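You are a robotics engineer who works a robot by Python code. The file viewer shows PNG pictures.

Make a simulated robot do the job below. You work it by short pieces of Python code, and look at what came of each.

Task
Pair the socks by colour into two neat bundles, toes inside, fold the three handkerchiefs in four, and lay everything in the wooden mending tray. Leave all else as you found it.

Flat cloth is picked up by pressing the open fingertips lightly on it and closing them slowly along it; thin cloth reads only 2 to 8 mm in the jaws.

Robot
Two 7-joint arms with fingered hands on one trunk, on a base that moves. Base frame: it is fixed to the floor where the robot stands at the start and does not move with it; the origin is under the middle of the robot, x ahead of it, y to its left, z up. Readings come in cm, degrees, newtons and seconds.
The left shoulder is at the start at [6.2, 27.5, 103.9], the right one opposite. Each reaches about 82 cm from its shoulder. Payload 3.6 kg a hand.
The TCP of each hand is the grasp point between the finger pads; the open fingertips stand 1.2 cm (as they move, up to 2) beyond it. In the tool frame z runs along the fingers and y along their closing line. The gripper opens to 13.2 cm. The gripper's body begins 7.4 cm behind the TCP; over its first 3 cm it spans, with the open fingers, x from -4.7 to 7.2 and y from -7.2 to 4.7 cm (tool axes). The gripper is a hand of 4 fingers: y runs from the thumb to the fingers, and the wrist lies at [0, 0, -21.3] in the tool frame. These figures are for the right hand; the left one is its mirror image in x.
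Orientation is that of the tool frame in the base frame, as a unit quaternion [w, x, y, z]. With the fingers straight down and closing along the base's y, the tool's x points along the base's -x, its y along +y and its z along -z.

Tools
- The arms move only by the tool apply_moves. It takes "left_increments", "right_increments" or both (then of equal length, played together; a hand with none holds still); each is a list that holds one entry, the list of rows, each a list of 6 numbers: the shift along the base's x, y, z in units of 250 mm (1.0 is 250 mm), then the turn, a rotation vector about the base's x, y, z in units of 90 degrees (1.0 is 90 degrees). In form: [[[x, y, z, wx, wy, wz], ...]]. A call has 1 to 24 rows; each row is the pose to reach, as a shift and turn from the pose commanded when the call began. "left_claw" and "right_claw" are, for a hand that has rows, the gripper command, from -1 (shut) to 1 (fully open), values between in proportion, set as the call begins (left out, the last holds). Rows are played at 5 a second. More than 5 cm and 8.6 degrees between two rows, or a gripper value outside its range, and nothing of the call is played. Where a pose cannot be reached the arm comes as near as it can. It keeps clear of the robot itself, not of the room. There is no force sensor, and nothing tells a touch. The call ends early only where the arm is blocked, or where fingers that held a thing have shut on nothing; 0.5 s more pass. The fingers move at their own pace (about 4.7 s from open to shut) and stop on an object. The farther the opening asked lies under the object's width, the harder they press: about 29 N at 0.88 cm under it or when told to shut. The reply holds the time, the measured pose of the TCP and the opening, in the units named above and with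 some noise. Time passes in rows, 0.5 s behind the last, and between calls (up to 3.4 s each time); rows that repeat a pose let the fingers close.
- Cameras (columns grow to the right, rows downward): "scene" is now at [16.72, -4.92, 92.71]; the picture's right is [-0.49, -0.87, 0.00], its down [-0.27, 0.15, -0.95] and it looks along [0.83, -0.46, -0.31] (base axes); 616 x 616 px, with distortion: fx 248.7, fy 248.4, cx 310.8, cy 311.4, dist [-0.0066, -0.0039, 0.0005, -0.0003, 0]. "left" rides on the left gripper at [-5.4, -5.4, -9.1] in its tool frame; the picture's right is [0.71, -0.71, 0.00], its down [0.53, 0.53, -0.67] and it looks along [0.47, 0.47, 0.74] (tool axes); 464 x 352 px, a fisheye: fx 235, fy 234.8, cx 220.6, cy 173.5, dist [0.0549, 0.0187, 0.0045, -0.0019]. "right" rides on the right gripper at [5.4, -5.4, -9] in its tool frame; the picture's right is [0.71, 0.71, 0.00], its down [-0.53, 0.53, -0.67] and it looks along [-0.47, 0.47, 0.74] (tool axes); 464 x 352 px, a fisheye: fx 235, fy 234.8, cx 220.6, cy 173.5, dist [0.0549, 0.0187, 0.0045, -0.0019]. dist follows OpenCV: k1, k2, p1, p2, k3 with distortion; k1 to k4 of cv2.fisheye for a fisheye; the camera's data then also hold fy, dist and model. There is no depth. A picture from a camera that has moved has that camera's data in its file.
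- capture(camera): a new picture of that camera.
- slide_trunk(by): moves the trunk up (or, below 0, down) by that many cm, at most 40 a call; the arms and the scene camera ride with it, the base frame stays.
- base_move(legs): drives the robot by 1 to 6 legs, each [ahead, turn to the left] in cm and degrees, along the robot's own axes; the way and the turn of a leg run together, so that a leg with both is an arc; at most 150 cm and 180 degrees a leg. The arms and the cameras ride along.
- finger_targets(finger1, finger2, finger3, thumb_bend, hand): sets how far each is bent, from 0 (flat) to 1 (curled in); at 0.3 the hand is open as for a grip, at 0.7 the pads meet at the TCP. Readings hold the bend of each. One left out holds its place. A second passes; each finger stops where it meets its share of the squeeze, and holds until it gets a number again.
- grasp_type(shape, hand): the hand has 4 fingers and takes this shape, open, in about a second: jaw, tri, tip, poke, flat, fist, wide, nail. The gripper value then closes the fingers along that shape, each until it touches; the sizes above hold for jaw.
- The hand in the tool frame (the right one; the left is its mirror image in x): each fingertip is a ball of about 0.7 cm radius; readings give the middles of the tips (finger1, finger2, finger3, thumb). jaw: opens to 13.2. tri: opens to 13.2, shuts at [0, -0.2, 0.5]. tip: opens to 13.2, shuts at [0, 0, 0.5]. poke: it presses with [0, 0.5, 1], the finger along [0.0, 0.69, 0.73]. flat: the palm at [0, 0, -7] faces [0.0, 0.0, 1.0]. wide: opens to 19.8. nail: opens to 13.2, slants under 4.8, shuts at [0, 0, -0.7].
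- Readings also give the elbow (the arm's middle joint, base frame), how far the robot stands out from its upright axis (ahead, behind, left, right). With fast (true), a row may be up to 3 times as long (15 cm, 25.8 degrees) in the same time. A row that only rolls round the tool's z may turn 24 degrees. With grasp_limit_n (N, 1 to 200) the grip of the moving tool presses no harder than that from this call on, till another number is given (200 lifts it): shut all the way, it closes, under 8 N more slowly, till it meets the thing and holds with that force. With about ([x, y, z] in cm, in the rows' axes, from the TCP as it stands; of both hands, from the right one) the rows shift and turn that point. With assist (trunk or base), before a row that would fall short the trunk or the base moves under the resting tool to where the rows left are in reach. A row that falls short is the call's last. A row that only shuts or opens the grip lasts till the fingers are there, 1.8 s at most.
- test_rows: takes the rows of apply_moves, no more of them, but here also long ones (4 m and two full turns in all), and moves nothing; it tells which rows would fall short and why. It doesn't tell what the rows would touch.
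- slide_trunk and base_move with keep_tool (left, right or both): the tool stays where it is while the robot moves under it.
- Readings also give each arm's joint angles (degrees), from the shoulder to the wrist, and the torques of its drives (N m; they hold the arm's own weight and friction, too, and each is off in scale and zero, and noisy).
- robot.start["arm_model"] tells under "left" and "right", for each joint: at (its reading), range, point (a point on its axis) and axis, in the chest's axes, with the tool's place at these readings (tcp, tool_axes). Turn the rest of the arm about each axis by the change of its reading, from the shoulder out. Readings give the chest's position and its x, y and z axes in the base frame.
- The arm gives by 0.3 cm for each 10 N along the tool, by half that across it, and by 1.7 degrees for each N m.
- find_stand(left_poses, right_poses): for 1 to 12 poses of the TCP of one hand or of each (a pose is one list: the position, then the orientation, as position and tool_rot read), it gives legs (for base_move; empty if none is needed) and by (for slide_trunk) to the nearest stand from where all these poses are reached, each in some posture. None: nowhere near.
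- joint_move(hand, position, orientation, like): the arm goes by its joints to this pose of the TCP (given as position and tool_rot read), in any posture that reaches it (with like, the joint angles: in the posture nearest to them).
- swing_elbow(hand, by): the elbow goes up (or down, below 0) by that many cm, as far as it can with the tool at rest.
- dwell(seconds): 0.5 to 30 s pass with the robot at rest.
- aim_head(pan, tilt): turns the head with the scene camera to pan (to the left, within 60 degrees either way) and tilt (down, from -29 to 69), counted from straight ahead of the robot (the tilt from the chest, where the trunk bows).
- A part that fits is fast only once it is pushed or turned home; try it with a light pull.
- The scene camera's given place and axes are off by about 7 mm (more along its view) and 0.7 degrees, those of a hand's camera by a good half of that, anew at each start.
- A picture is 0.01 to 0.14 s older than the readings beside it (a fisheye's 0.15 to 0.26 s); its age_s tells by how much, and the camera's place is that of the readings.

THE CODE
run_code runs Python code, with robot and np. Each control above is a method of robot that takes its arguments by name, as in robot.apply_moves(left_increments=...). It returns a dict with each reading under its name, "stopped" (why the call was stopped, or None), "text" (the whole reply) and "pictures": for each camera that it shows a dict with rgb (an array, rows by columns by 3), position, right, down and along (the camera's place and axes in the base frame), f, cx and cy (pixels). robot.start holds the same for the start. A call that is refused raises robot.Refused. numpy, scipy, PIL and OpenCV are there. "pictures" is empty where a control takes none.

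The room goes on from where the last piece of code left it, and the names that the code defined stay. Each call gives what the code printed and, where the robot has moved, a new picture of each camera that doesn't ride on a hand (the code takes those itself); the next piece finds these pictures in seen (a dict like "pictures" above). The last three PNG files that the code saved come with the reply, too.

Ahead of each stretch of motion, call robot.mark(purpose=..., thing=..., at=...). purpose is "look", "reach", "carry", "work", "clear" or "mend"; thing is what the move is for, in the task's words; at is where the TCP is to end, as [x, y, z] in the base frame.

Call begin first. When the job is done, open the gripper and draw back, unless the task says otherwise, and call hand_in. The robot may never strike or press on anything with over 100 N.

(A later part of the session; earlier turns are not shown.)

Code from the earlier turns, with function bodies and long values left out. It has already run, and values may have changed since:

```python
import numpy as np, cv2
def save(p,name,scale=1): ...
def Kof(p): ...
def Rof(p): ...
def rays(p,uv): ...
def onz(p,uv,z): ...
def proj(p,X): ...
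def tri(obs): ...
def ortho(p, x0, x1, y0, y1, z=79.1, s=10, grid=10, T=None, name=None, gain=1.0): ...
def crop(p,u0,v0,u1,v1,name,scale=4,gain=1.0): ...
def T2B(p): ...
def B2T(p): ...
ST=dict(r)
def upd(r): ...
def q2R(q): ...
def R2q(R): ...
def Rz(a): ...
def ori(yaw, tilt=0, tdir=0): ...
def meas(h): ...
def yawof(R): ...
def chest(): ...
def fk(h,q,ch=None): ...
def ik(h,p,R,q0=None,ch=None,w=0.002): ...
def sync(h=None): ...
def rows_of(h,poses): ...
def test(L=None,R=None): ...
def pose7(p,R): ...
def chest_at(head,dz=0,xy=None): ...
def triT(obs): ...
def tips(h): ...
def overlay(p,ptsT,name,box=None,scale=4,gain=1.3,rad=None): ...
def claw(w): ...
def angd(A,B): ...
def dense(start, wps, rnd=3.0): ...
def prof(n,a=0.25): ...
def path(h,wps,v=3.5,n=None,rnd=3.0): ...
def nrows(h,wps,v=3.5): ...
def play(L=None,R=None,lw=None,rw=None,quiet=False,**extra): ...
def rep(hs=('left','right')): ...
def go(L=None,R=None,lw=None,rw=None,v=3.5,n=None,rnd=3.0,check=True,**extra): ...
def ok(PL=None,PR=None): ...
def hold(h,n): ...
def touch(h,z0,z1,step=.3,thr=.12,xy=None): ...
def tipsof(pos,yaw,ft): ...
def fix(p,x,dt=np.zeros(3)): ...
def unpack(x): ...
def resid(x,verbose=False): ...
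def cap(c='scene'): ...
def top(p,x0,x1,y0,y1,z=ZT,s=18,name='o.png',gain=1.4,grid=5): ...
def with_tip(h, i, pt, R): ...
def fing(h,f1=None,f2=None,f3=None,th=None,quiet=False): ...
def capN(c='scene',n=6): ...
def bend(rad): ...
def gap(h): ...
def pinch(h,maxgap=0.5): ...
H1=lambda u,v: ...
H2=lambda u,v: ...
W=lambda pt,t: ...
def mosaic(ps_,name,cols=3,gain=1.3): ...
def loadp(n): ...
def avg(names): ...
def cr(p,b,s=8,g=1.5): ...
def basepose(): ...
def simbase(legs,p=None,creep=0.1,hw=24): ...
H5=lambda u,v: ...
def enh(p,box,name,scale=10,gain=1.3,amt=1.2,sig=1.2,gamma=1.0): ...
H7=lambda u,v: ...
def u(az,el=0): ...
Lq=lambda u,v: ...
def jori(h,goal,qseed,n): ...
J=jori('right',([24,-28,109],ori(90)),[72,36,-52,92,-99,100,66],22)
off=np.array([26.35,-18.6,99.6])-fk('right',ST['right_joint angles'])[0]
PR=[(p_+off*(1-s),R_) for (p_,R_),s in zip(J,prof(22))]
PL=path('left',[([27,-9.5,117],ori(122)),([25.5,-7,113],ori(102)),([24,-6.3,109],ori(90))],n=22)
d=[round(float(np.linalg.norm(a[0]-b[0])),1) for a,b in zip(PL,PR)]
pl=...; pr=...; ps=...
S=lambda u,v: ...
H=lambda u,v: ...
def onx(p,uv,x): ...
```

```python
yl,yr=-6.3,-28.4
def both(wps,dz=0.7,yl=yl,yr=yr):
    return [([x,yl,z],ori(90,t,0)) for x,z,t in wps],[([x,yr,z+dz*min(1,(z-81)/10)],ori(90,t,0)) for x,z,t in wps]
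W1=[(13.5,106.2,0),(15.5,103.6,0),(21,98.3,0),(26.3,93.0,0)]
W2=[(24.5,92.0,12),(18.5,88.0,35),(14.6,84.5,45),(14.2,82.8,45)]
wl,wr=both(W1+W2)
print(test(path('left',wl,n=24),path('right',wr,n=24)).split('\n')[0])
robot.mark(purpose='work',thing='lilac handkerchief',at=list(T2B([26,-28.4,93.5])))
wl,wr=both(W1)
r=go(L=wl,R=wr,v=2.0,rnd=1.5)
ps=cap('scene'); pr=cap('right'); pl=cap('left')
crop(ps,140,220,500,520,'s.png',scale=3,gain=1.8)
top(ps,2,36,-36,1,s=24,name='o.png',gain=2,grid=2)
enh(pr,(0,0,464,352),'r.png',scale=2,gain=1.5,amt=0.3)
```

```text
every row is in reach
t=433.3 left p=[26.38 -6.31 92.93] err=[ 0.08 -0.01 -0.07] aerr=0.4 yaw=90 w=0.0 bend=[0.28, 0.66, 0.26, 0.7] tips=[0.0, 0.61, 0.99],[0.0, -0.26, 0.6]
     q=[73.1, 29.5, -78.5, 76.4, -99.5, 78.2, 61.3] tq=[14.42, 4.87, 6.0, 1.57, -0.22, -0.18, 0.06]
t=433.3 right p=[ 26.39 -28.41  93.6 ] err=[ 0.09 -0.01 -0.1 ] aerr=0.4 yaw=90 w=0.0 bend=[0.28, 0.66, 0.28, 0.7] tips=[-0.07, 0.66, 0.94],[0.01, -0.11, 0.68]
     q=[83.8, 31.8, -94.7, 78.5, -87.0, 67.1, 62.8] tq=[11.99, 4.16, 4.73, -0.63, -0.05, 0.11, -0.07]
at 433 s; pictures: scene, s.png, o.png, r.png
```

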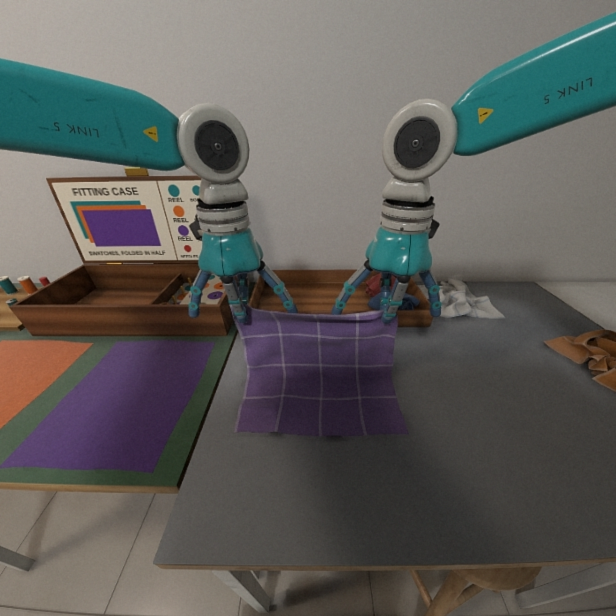

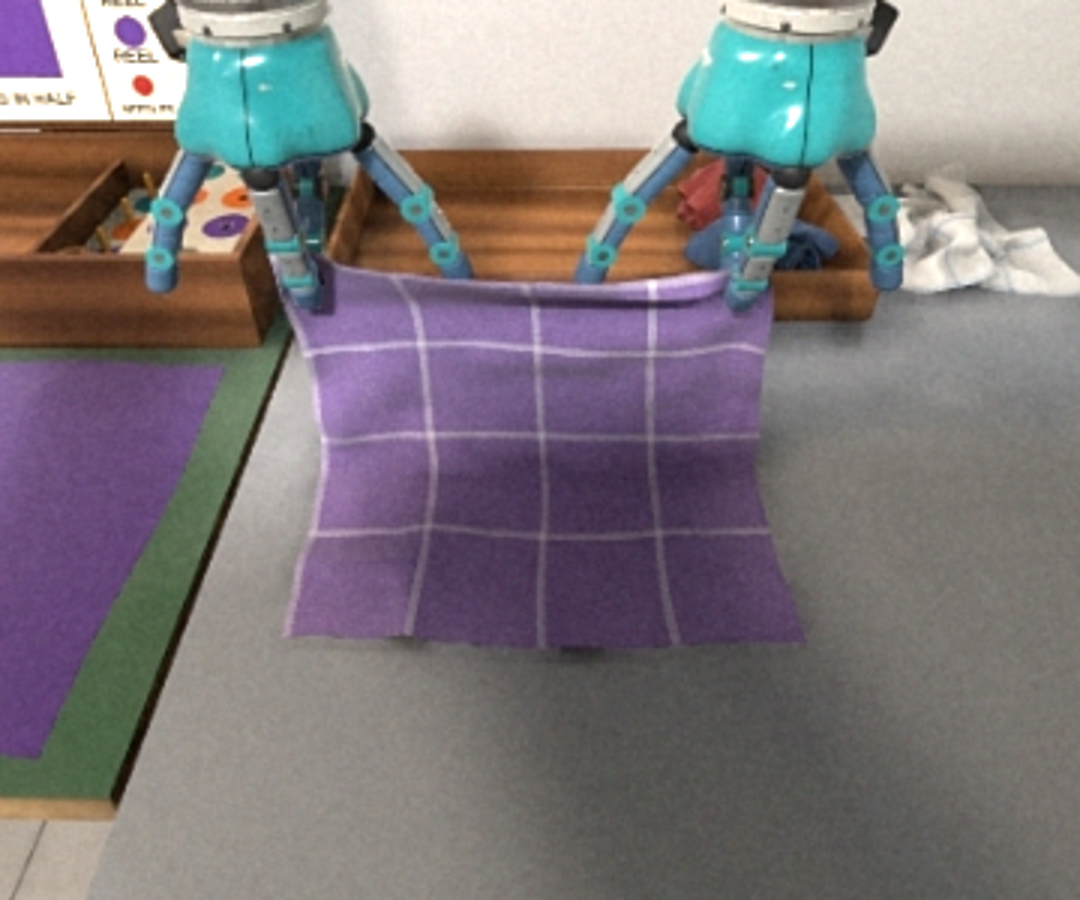

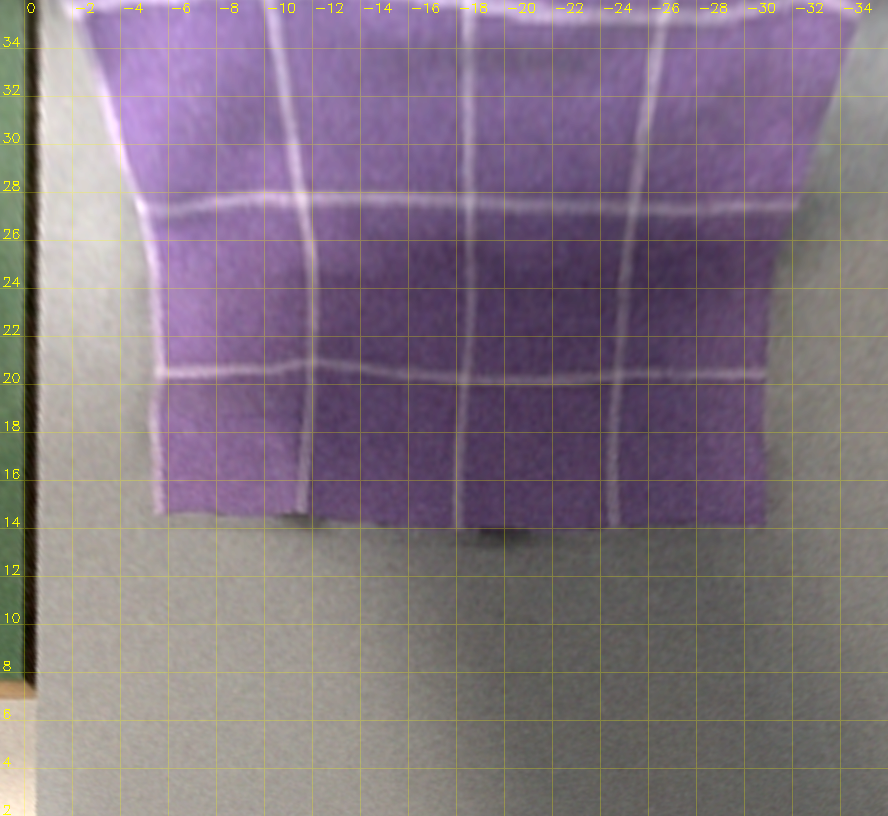

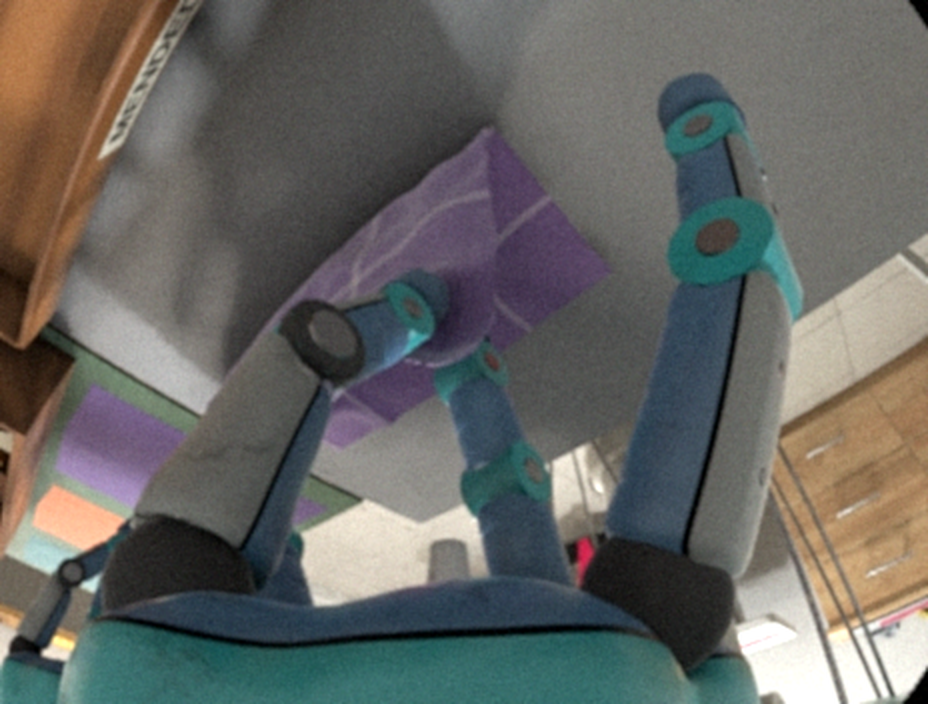

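```python
print(B2T(onz(pr,np.array([[304.5,134.5]]),80.1)))
def both2(wps,xl,xr,yl,yr):
    return [([xl+dx,yl,z],ori(90,t,0)) for dx,z,t in wps],[([xr+dx,yr,z+0.5*min(1,(z-82)/10)],ori(90,t,0)) for dx,z,t in wps]
W2=[(8.5,91.0,12),(3.6,87.3,32),(0.3,84.6,44),(0,82.7,45)]
wl,wr=both2(W2,16.8,15.7,-6.65,-28.75)
r=go(L=wl,R=wr,v=2.0,rnd=1.5)
print(tips('left'),tips('right'))
ps=cap('scene'); pr=cap('right'); pl=cap('left')
crop(ps,140,280,500,520,'s.png',scale=3,gain=1.8)
enh(pl,(0,0,464,352),'l.png',scale=2,gain=1.5,amt=0.3)
enh(pr,(0,0,464,352),'r.png',scale=2,gain=1.5,amt=0.3)
```

```text
[[ 14.3  -30.77  80.1 ]]
t=437.3 left p=[16.88 -6.65 82.71] err=[0.08 0.   0.01] aerr=0.3 yaw=90 w=0.0 bend=[0.28, 0.66, 0.26, 0.7] tips=[-0.03, 0.68, 0.97],[0.02, -0.21, 0.59]
     q=[76.3, 18.3, -124.2, 106.5, -163.6, 78.2, 140.1] tq=[11.18, 3.02, 4.01, 2.22, -0.32, 0.23, -0.01]
t=437.3 right p=[ 15.79 -28.81  82.71] err=[ 0.09 -0.06 -0.03] aerr=0.1 yaw=90 w=0.0 bend=[0.28, 0.66, 0.28, 0.7] tips=[-0.07, 0.66, 0.94],[-0.07, -0.22, 0.62]
     q=[78.7, 17.1, -128.9, 109.3, -163.7, 79.5, 146.1] tq=[9.71, 2.48, 2.98, 1.37, -0.08, 0.45, -0.02]
[[ 17.18   0.83  82.43]
 [ 17.08  -6.62  81.54]
 [ 17.17 -14.26  82.45]
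 [ 17.45  -6.67  82.44]] [[ 16.02 -36.28  82.4 ]
 [ 15.99 -28.74  81.58]
 [ 16.11 -21.3   82.49]
 [ 16.39 -28.74  82.43]]
at 437 s; pictures: scene, s.png, l.png, r.png
```

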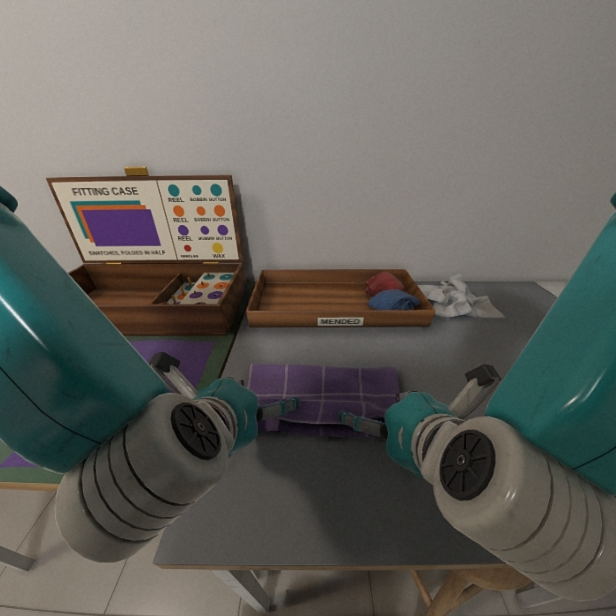

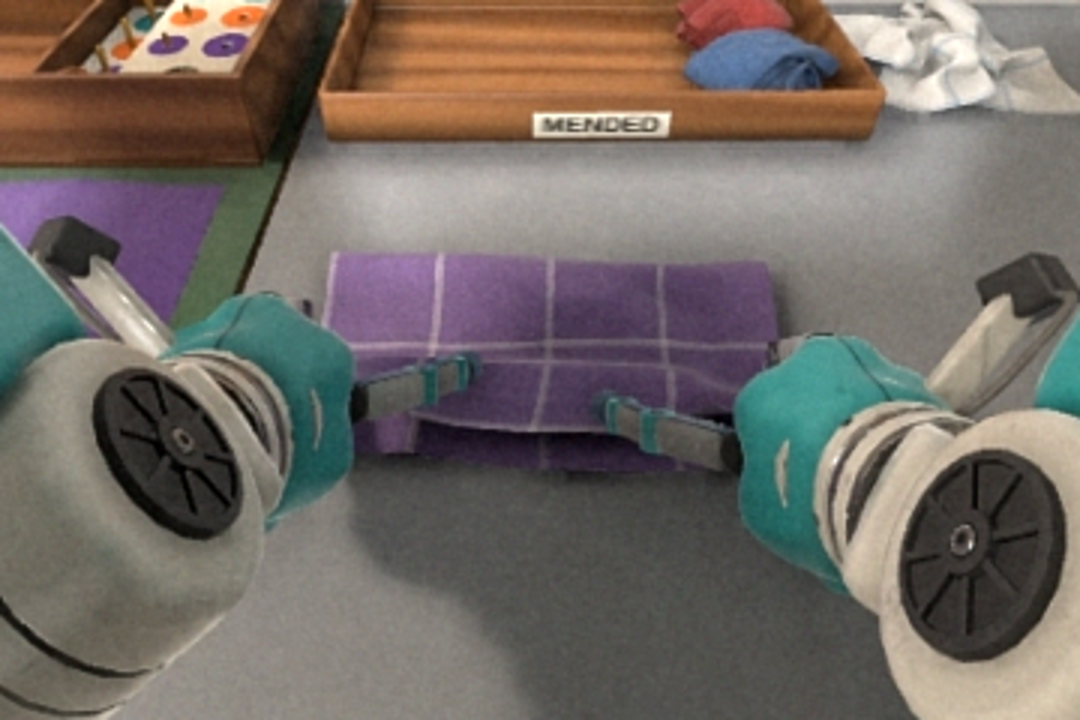

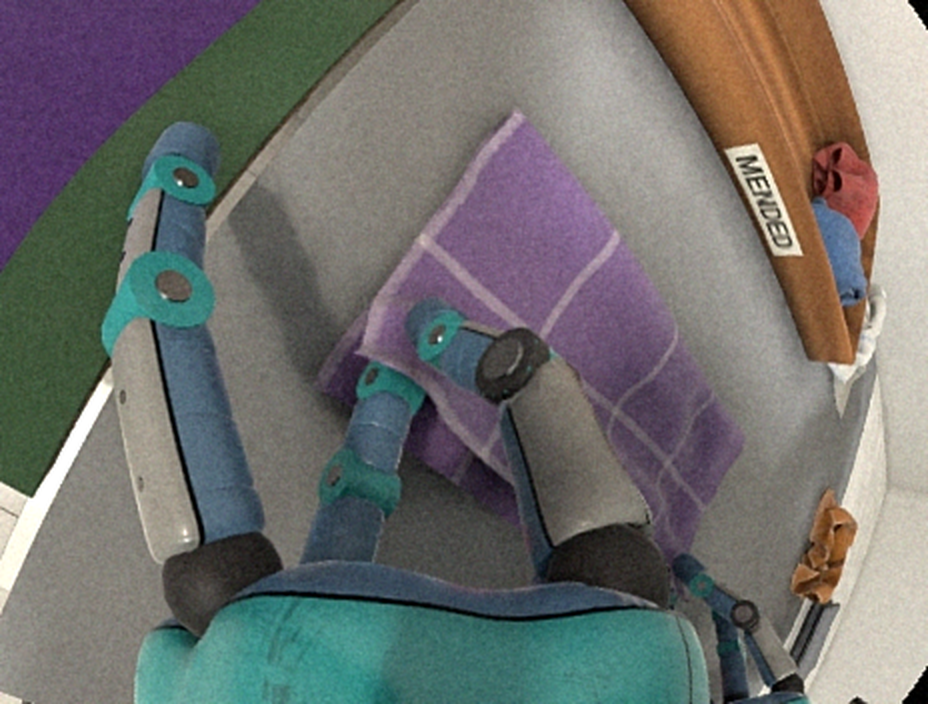

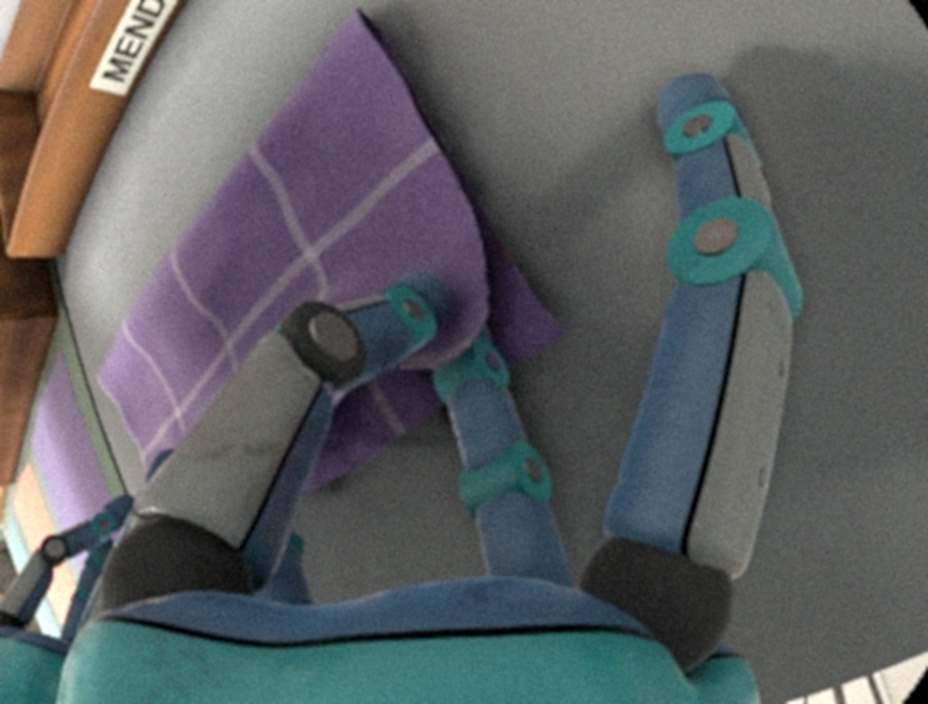

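```python
H=lambda u,v:(u/2-.5,v/2-.5); S=lambda u,v:(u/3+140-.5,v/3+280-.5)
print('L line',triT([(pl,H(425,240)),(ps,S(322,345))]),'L cross',triT([(pl,H(540,340)),(ps,S(433,348))]))
print('R line',triT([(pr,H(440,145)),(ps,S(777,342))]),'R cross',triT([(pr,H(308,255)),(ps,S(665,343))]),'mid',triT([(pr,H(218,330)),(ps,S(548,343))]))
print('C',B2T(onz(pl,np.array([H(316,382)]),80.1)),'D',B2T(onz(pr,np.array([H(563,335)]),80.1)))
print('foldL',triT([(pl,H(518,112)),(ps,S(333,254))]),'foldR',triT([(pr,H(358,12)),(ps,S(767,262))]))
```

```text
L line (array([20.57, -6.04, 80.08]), array([0.29, 0.29])) L cross (array([ 20.54, -12.26,  79.99]), array([0.15, 0.15]))
R line (array([ 20.44, -31.14,  80.74]), array([0.05, 0.05])) R cross (array([ 20.78, -25.05,  80.72]), array([0.31, 0.31])) mid (array([ 21.44, -18.68,  80.55]), array([0.69, 0.69]))
C [[14.56 -5.39 80.1 ]] D [[ 13.9  -30.83  80.1 ]]
foldL (array([26.39, -5.77, 81.04]), array([0.28, 0.28])) foldR (array([ 25.47, -31.87,  81.85]), array([0.26, 0.26]))
at 437 s; pictures: none, as the robot has not moved
```

```python
robot.mark(purpose='clear',thing='lilac handkerchief',at=list(T2B([14,-33,95])))
r=play(L=[([16.9,-6.65,82.9],ori(90,45,0))]*4,R=[([15.7,-28.7,82.9],ori(90,45,0))]*4,lw=2.4,rw=2.4)
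wl=[([13.6,-6.4,83.6],ori(90,43,0)),([12,-4.5,87],ori(90,32,0)),([16,0,95],ori(80,8,0))]
wr=[([12.6,-29,83.6],ori(90,43,0)),([11.5,-31,87],ori(90,32,0)),([16,-35,95],ori(100,8,0))]
r=go(L=wl,R=wr,v=2.6,rnd=1.5)
ps=capN('scene',4); pr=cap('right'); pl=cap('left')
crop(ps,180,320,460,480,'s.png',scale=4,gain=1.8)
top(ps,6,34,-38,2,z=80.4,s=24,name='o.png',gain=2,grid=2)
enh(pr,(0,0,464,352),'r.png',scale=2,gain=1.5,amt=0.3)
```

```text
t=438.7 left p=[16.98 -6.64 82.88] err=[ 0.08  0.01 -0.02] aerr=0.4 yaw=90 w=2.56 bend=[0.08, 0.63, 0.08, 0.63] tips=[0.03, 1.84, 0.48],[-0.01, -1.92, 0.56]
     q=[76.5, 18.6, -124.0, 106.7, -163.5, 78.2, 139.9] tq=[10.69, 2.7, 3.77, 2.51, -0.34, 0.23, 0.06]
t=438.7 right p=[ 15.78 -28.7   82.82] err=[ 0.08  0.   -0.08] aerr=0.1 yaw=90 w=2.52 bend=[0.05, 0.62, 0.04, 0.62] tips=[0.0, 1.87, 0.49],[-0.08, -1.95, 0.46]
     q=[78.8, 17.1, -128.7, 109.4, -163.5, 79.5, 145.9] tq=[9.4, 2.39, 3.09, 1.14, -0.15, 0.5, -0.03]
t=441.6 left p=[16.11 -0.09 94.98] err=[ 0.11 -0.09 -0.02] aerr=0.3 yaw=80 w=2.52 bend=[0.09, 0.63, 0.08, 0.63] tips=[0.03, 1.84, 0.48],[-0.01, -1.92, 0.56]
     q=[104.2, 42.1, -123.7, 116.7, -101.7, 43.0, 86.6] tq=[12.15, 3.94, 4.24, -0.04, -0.07, 0.0, 0.03]
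t=441.6 right p=[ 16.17 -35.05  94.91] err=[ 0.17 -0.05 -0.09] aerr=0.3 yaw=100 w=2.52 bend=[0.05, 0.62, 0.04, 0.62] tips=[0.0, 1.87, 0.49],[-0.08, -1.95, 0.46]
     q=[105.1, 43.0, -125.9, 117.3, -101.7, 40.9, 86.1] tq=[10.91, 3.54, 3.63, -0.21, -0.08, 0.11, 0.06]
at 442 s; pictures: scene, s.png, o.png, r.png
```

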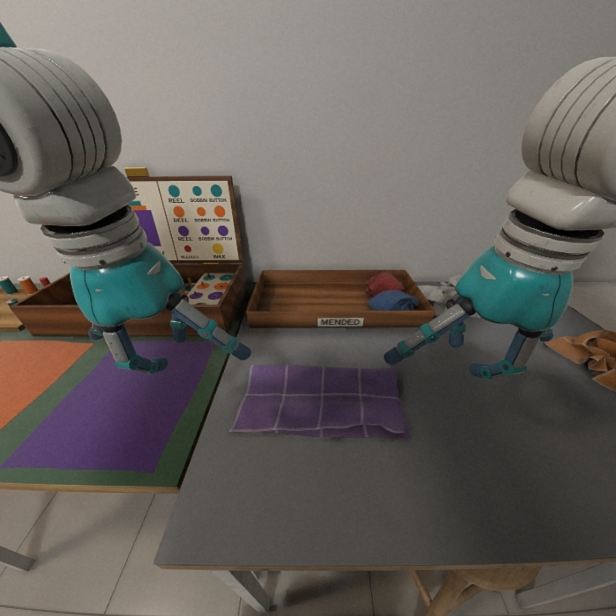

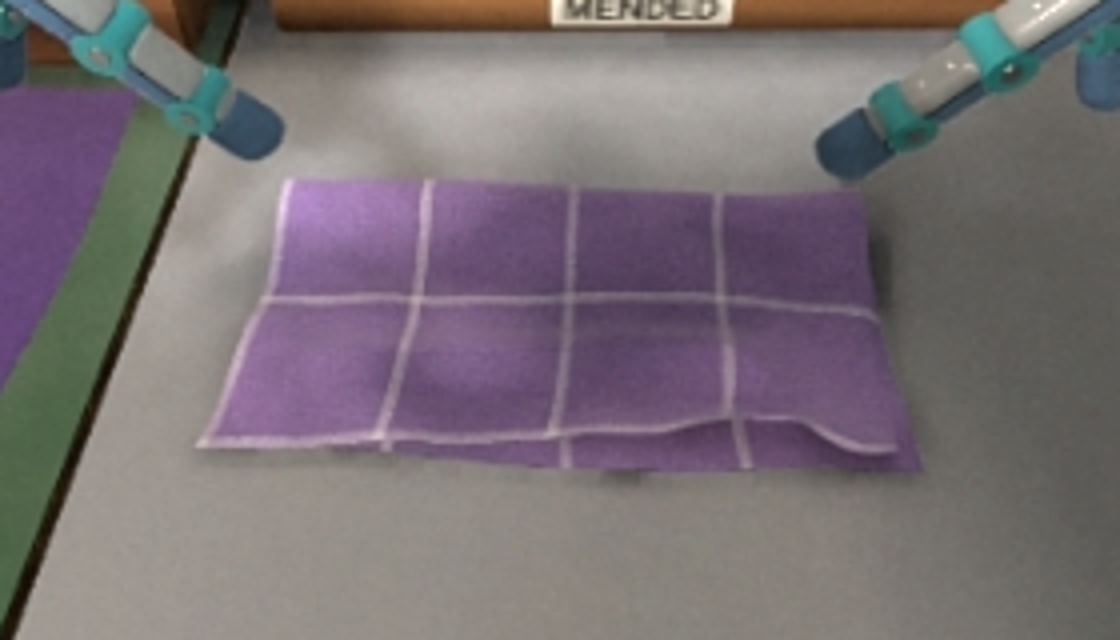

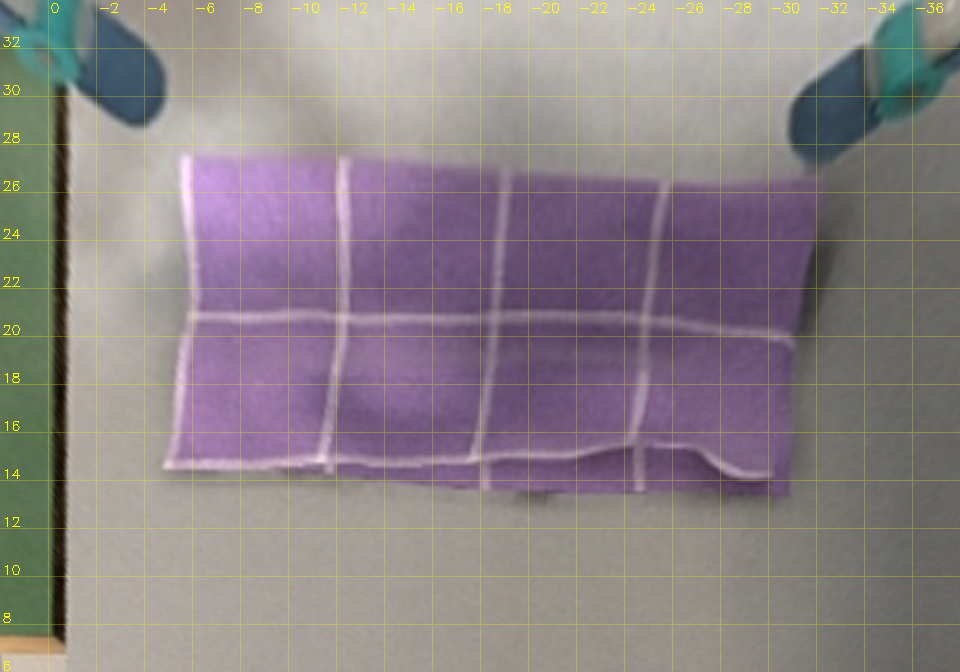

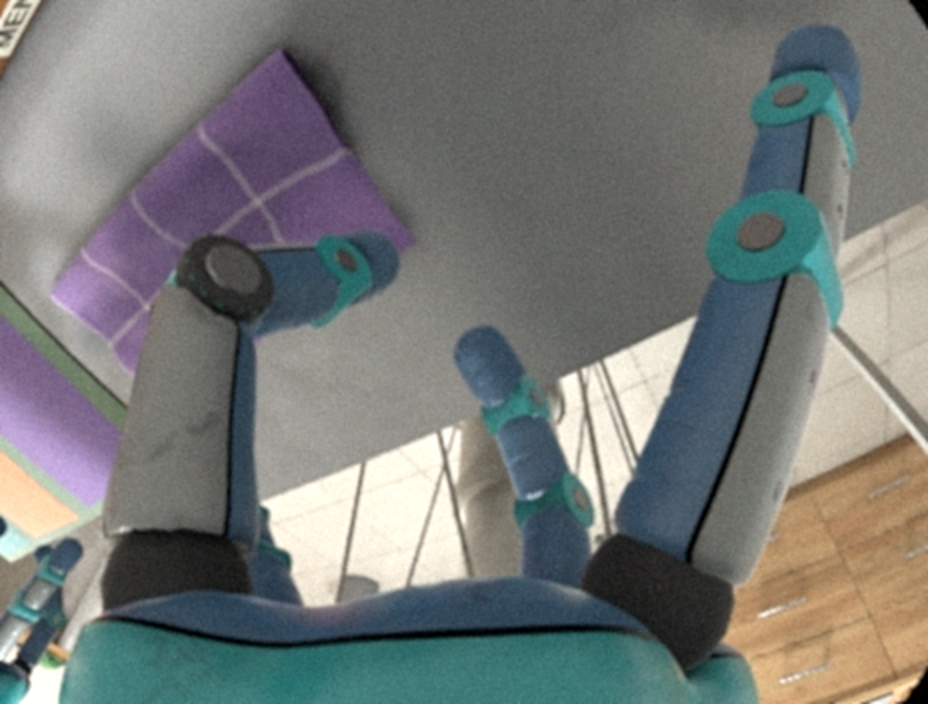

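```python
c0,C0=chest()
def reach(h,p,R,dz,seed):
    q,e,a=ik(h,np.array(p,float),R,q0=seed,ch=(c0+np.array([0,0,dz]),C0)); return q,e,a
for h,y in (('right',-24),('right',-17.5),('left',-10.5)):
    for dz in (0,-8,-14,-20,-26):
        out=[]
        for (x,z,t) in [(44.5,105.5,40),(53,94,55),(54.5,93,60),(45.5,84.2,30),(46,85,38)]:
            q,e,a=reach(h,[x,y,z],ori(90,t,0),dz,[70,20,-80,40,-120,50,110]); out.append(f'{e:.1f}/{q[3]:.0f}')
        print(h,y,dz,out)
```

```text
right -24 0 ['0.0/61', '2.2/11', '3.6/11', '2.6/11', '1.6/11']
right -24 -8 ['0.0/63', '0.1/12', '1.1/11', '0.3/11', '0.0/33']
right -24 -14 ['0.0/61', '0.0/33', '0.0/20', '0.0/33', '0.0/46']
right -24 -20 ['0.0/56', '0.0/38', '0.0/32', '0.0/41', '0.0/52']
right -24 -26 ['0.0/47', '0.0/37', '0.0/34', '0.0/43', '0.0/54']
right -17.5 0 ['0.0/47', '4.4/11', '5.8/11', '4.7/11', '3.7/11']
right -17.5 -8 ['0.0/49', '2.3/11', '3.3/11', '2.3/11', '1.2/11']
right -17.5 -14 ['0.0/47', '1.3/11', '2.1/11', '1.1/11', '0.0/17']
right -17.5 -20 ['0.0/40', '0.8/11', '1.4/11', '0.5/11', '0.0/32']
right -17.5 -26 ['0.0/22', '0.8/11', '1.2/11', '0.2/11', '0.0/36']
left -10.5 0 ['0.0/60', '2.4/11', '3.7/11', '2.8/11', '1.7/11']
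left -10.5 -8 ['0.0/62', '0.2/11', '1.2/11', '0.4/11', '0.0/32']
left -10.5 -14 ['0.0/60', '0.0/31', '0.0/15', '0.0/31', '0.0/44']
left -10.5 -20 ['0.0/55', '0.0/36', '0.0/30', '0.0/39', '0.0/51']
left -10.5 -26 ['0.0/46', '0.0/36', '0.0/32', '0.0/42', '0.0/53']
at 442 s; pictures: none, as the robot has not moved
```

```python
robot.mark(purpose='reach',thing='lilac handkerchief',at=list(T2B([20.8,-7.3,81.4])))
Rg=ori(178,4,268)
wl=[([19,-4,91],ori(135,4,268)),([20.75,-7.3,85],Rg)]
wr=[([18,-48,98],ori(130)),([23,-64,98],ori(160))]
r=go(L=wl,R=wr,lw=3.8,n=15)
pl=capN('left',3); pr=capN('right',4); ps=capN('scene',3)
top(pl,10,32,-18,2,z=80.3,s=40,name='o.png',gain=1.5,grid=2); print(tips('left'))
enh(pr,(0,0,464,352),'r.png',scale=2,gain=1.5,amt=0.3)
top(ps,36,62,-46,2,z=84.6,s=22,name='o2.png',gain=1.8,grid=2)
```

```text
t=445.2 left p=[20.81 -7.33 84.97] err=[ 0.06 -0.03 -0.03] aerr=0.3 yaw=178 w=3.72 bend=[0.09, 0.58, 0.08, 0.59] tips=[-0.04, 2.56, 0.49],[0.0, -2.61, 0.46]
     q=[89.3, 24.4, -119.8, 83.6, -79.5, 39.6, 158.8] tq=[14.52, 4.79, 4.32, 0.36, -0.02, -0.16, -0.03]
t=445.2 right p=[ 23.06 -64.05  97.94] err=[ 0.06 -0.05 -0.06] aerr=0.4 yaw=160 w=2.52 bend=[0.05, 0.62, 0.04, 0.62] tips=[0.0, 1.87, 0.49],[-0.08, -1.95, 0.46]
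     q=[91.2, 75.8, -118.7, 87.3, -69.4, 55.6, -51.3] tq=[9.42, 2.84, 4.32, -1.19, 0.0, -0.16, 0.08]
[[11.56 -6.96 85.55]
 [20.69 -9.92 84.67]
 [30.02 -7.64 85.65]
 [20.89 -4.76 84.32]]
at 445 s; pictures: scene, o.png, r.png, o2.png
```

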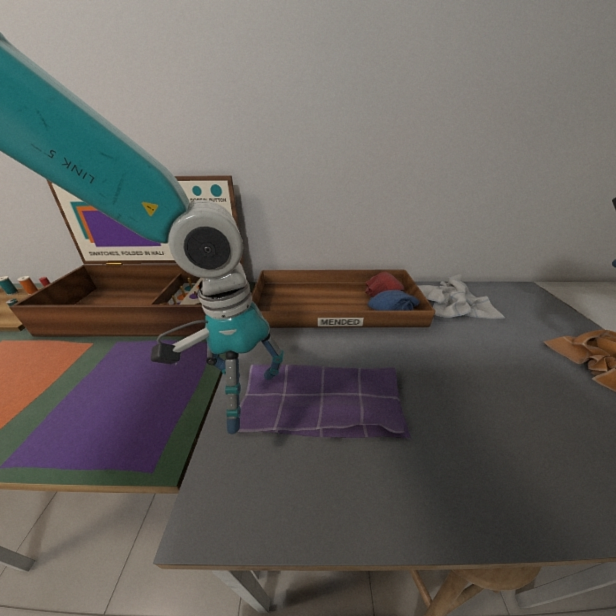

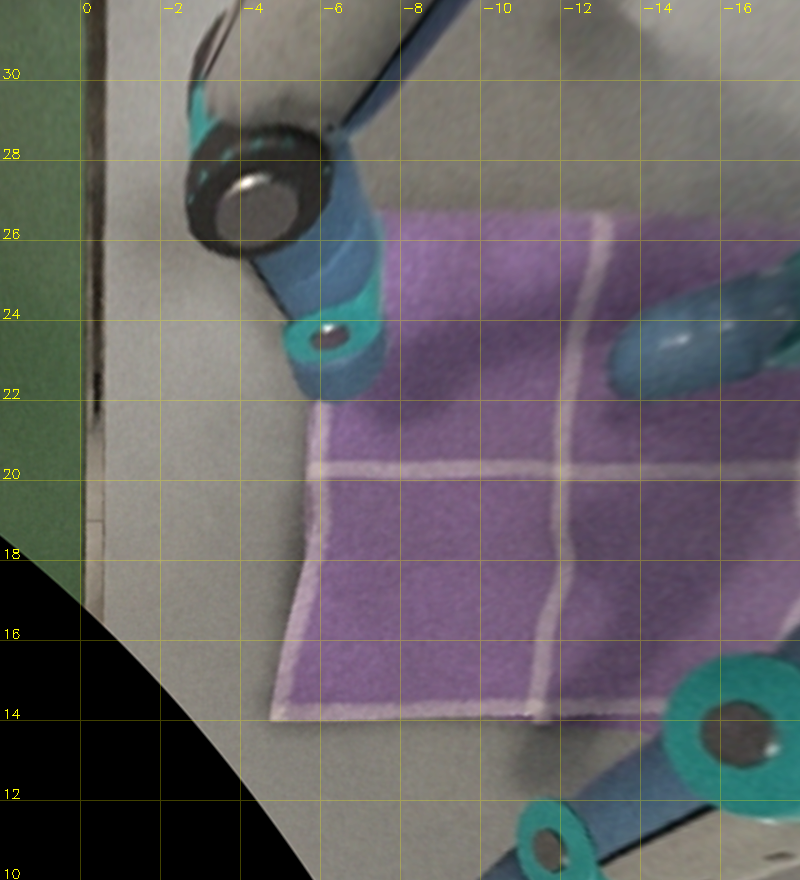

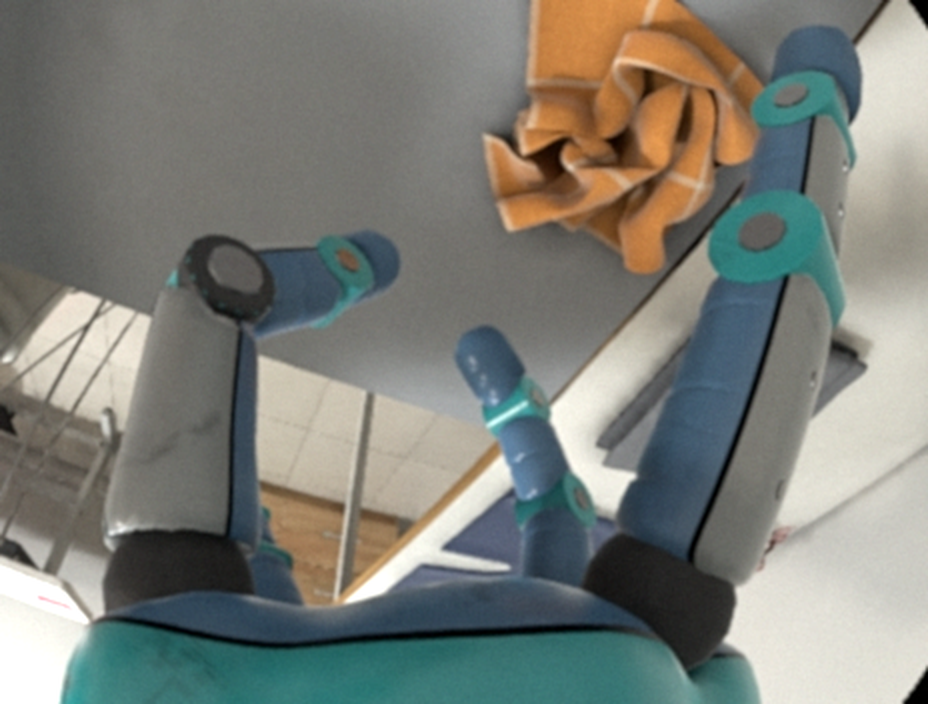

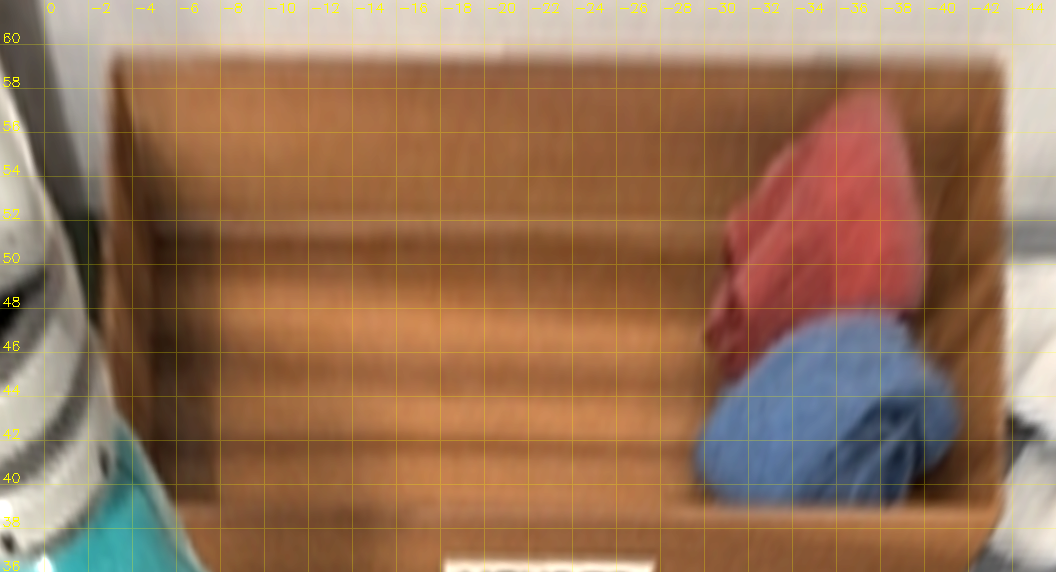

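```python
print(ST['left_joint torques'])
r=go(L=[([20.35,-7.15,81.8],Rg)],v=2.5)
z=touch('left',81.5,80.6,step=.3,thr=.12)
print(tips('left'))
pl=capN('left',3); enh(pl,(100,40,360,300),'l.png',scale=4,gain=1.6,amt=0.3)
```

```text
[14.52, 4.79, 4.32, 0.36, -0.02, -0.16, -0.03]
t=446.1 left p=[20.43 -7.15 81.77] err=[ 0.08 -0.   -0.03] aerr=0.2 yaw=178 w=3.72 bend=[0.09, 0.58, 0.08, 0.59] tips=[-0.04, 2.56, 0.49],[0.0, -2.61, 0.46]
     q=[85.5, 22.0, -121.0, 79.9, -81.1, 37.7, 158.6] tq=[13.4, 4.16, 4.02, -0.01, -0.08, -0.21, 0.11]
  z 81.50 err 0.00 [14.05, 4.26, 3.43, 0.32]
  z 81.20 err 0.06 [12.75, 3.09, 3.55, 0.11]
  z 80.90 err 0.30 [10.95, 2.52, 3.14, 0.07]
[[11.2  -6.73 81.79]
 [20.33 -9.69 80.88]
 [29.66 -7.42 81.88]
 [20.56 -4.64 80.5 ]]
at 448 s; pictures: scene, l.png
```

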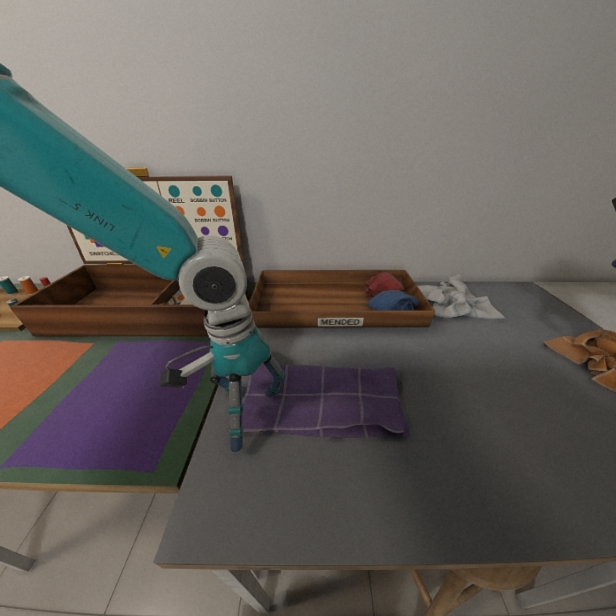

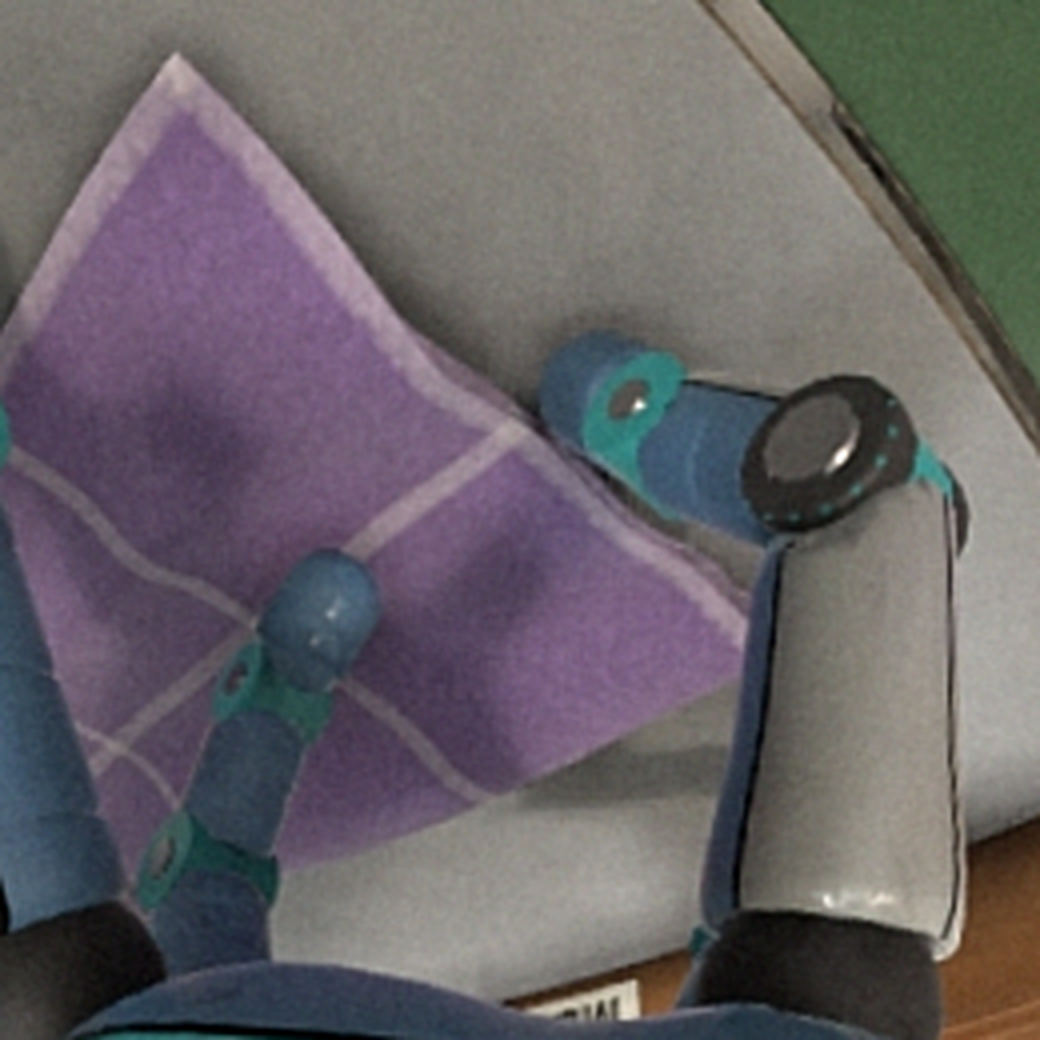

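```python
P=[([20.35,-7.15-1.3*s,81.1-0.1*s],Rg) for s in np.linspace(0,1,7)]
r=play(L=P+[P[-1]]*3,lw=0,grasp_limit_n=8)
pl=capN('left',3); enh(pl,(100,40,360,300),'r0.png',scale=4,gain=1.6,amt=0.3)
robot.mark(purpose='carry',thing='lilac handkerchief',at=list(T2B([46,-11.3,84.3])))
r=go(L=[([20.4,-9.5,86.5],Rg)],v=2)
pl=capN('left',3); enh(pl,(100,40,360,300),'l.png',scale=4,gain=1.6,amt=0.3)
ps=capN('scene',3); enh(ps,(190,320,430,460),'s.png',scale=5,gain=1.8,amt=0.4)
```

```text
t=450.1 left p=[20.48 -8.43 81.38] err=[0.13 0.02 0.38] aerr=0.3 yaw=178 w=0.0 bend=[0.17, 0.68, 0.14, 0.7] tips=[0.0, 0.12, 0.78],[0.02, -0.91, 0.9]
     q=[84.9, 19.8, -120.4, 77.5, -80.7, 38.5, 158.6] tq=[10.53, 2.39, 2.53, 0.48, -0.14, -0.23, 0.05]
t=451.4 left p=[20.5  -9.49 86.5 ] err=[0.1  0.01 0.  ] aerr=0.2 yaw=178 w=0.0 bend=[0.26, 0.68, 0.26, 0.7] tips=[0.0, 0.12, 0.78],[0.02, -0.91, 0.9]
     q=[91.1, 22.8, -118.3, 84.0, -78.8, 41.5, 160.8] tq=[14.0, 4.78, 4.74, 0.17, 0.02, -0.09, 0.01]
at 452 s; pictures: scene, r0.png, l.png, s.png
```

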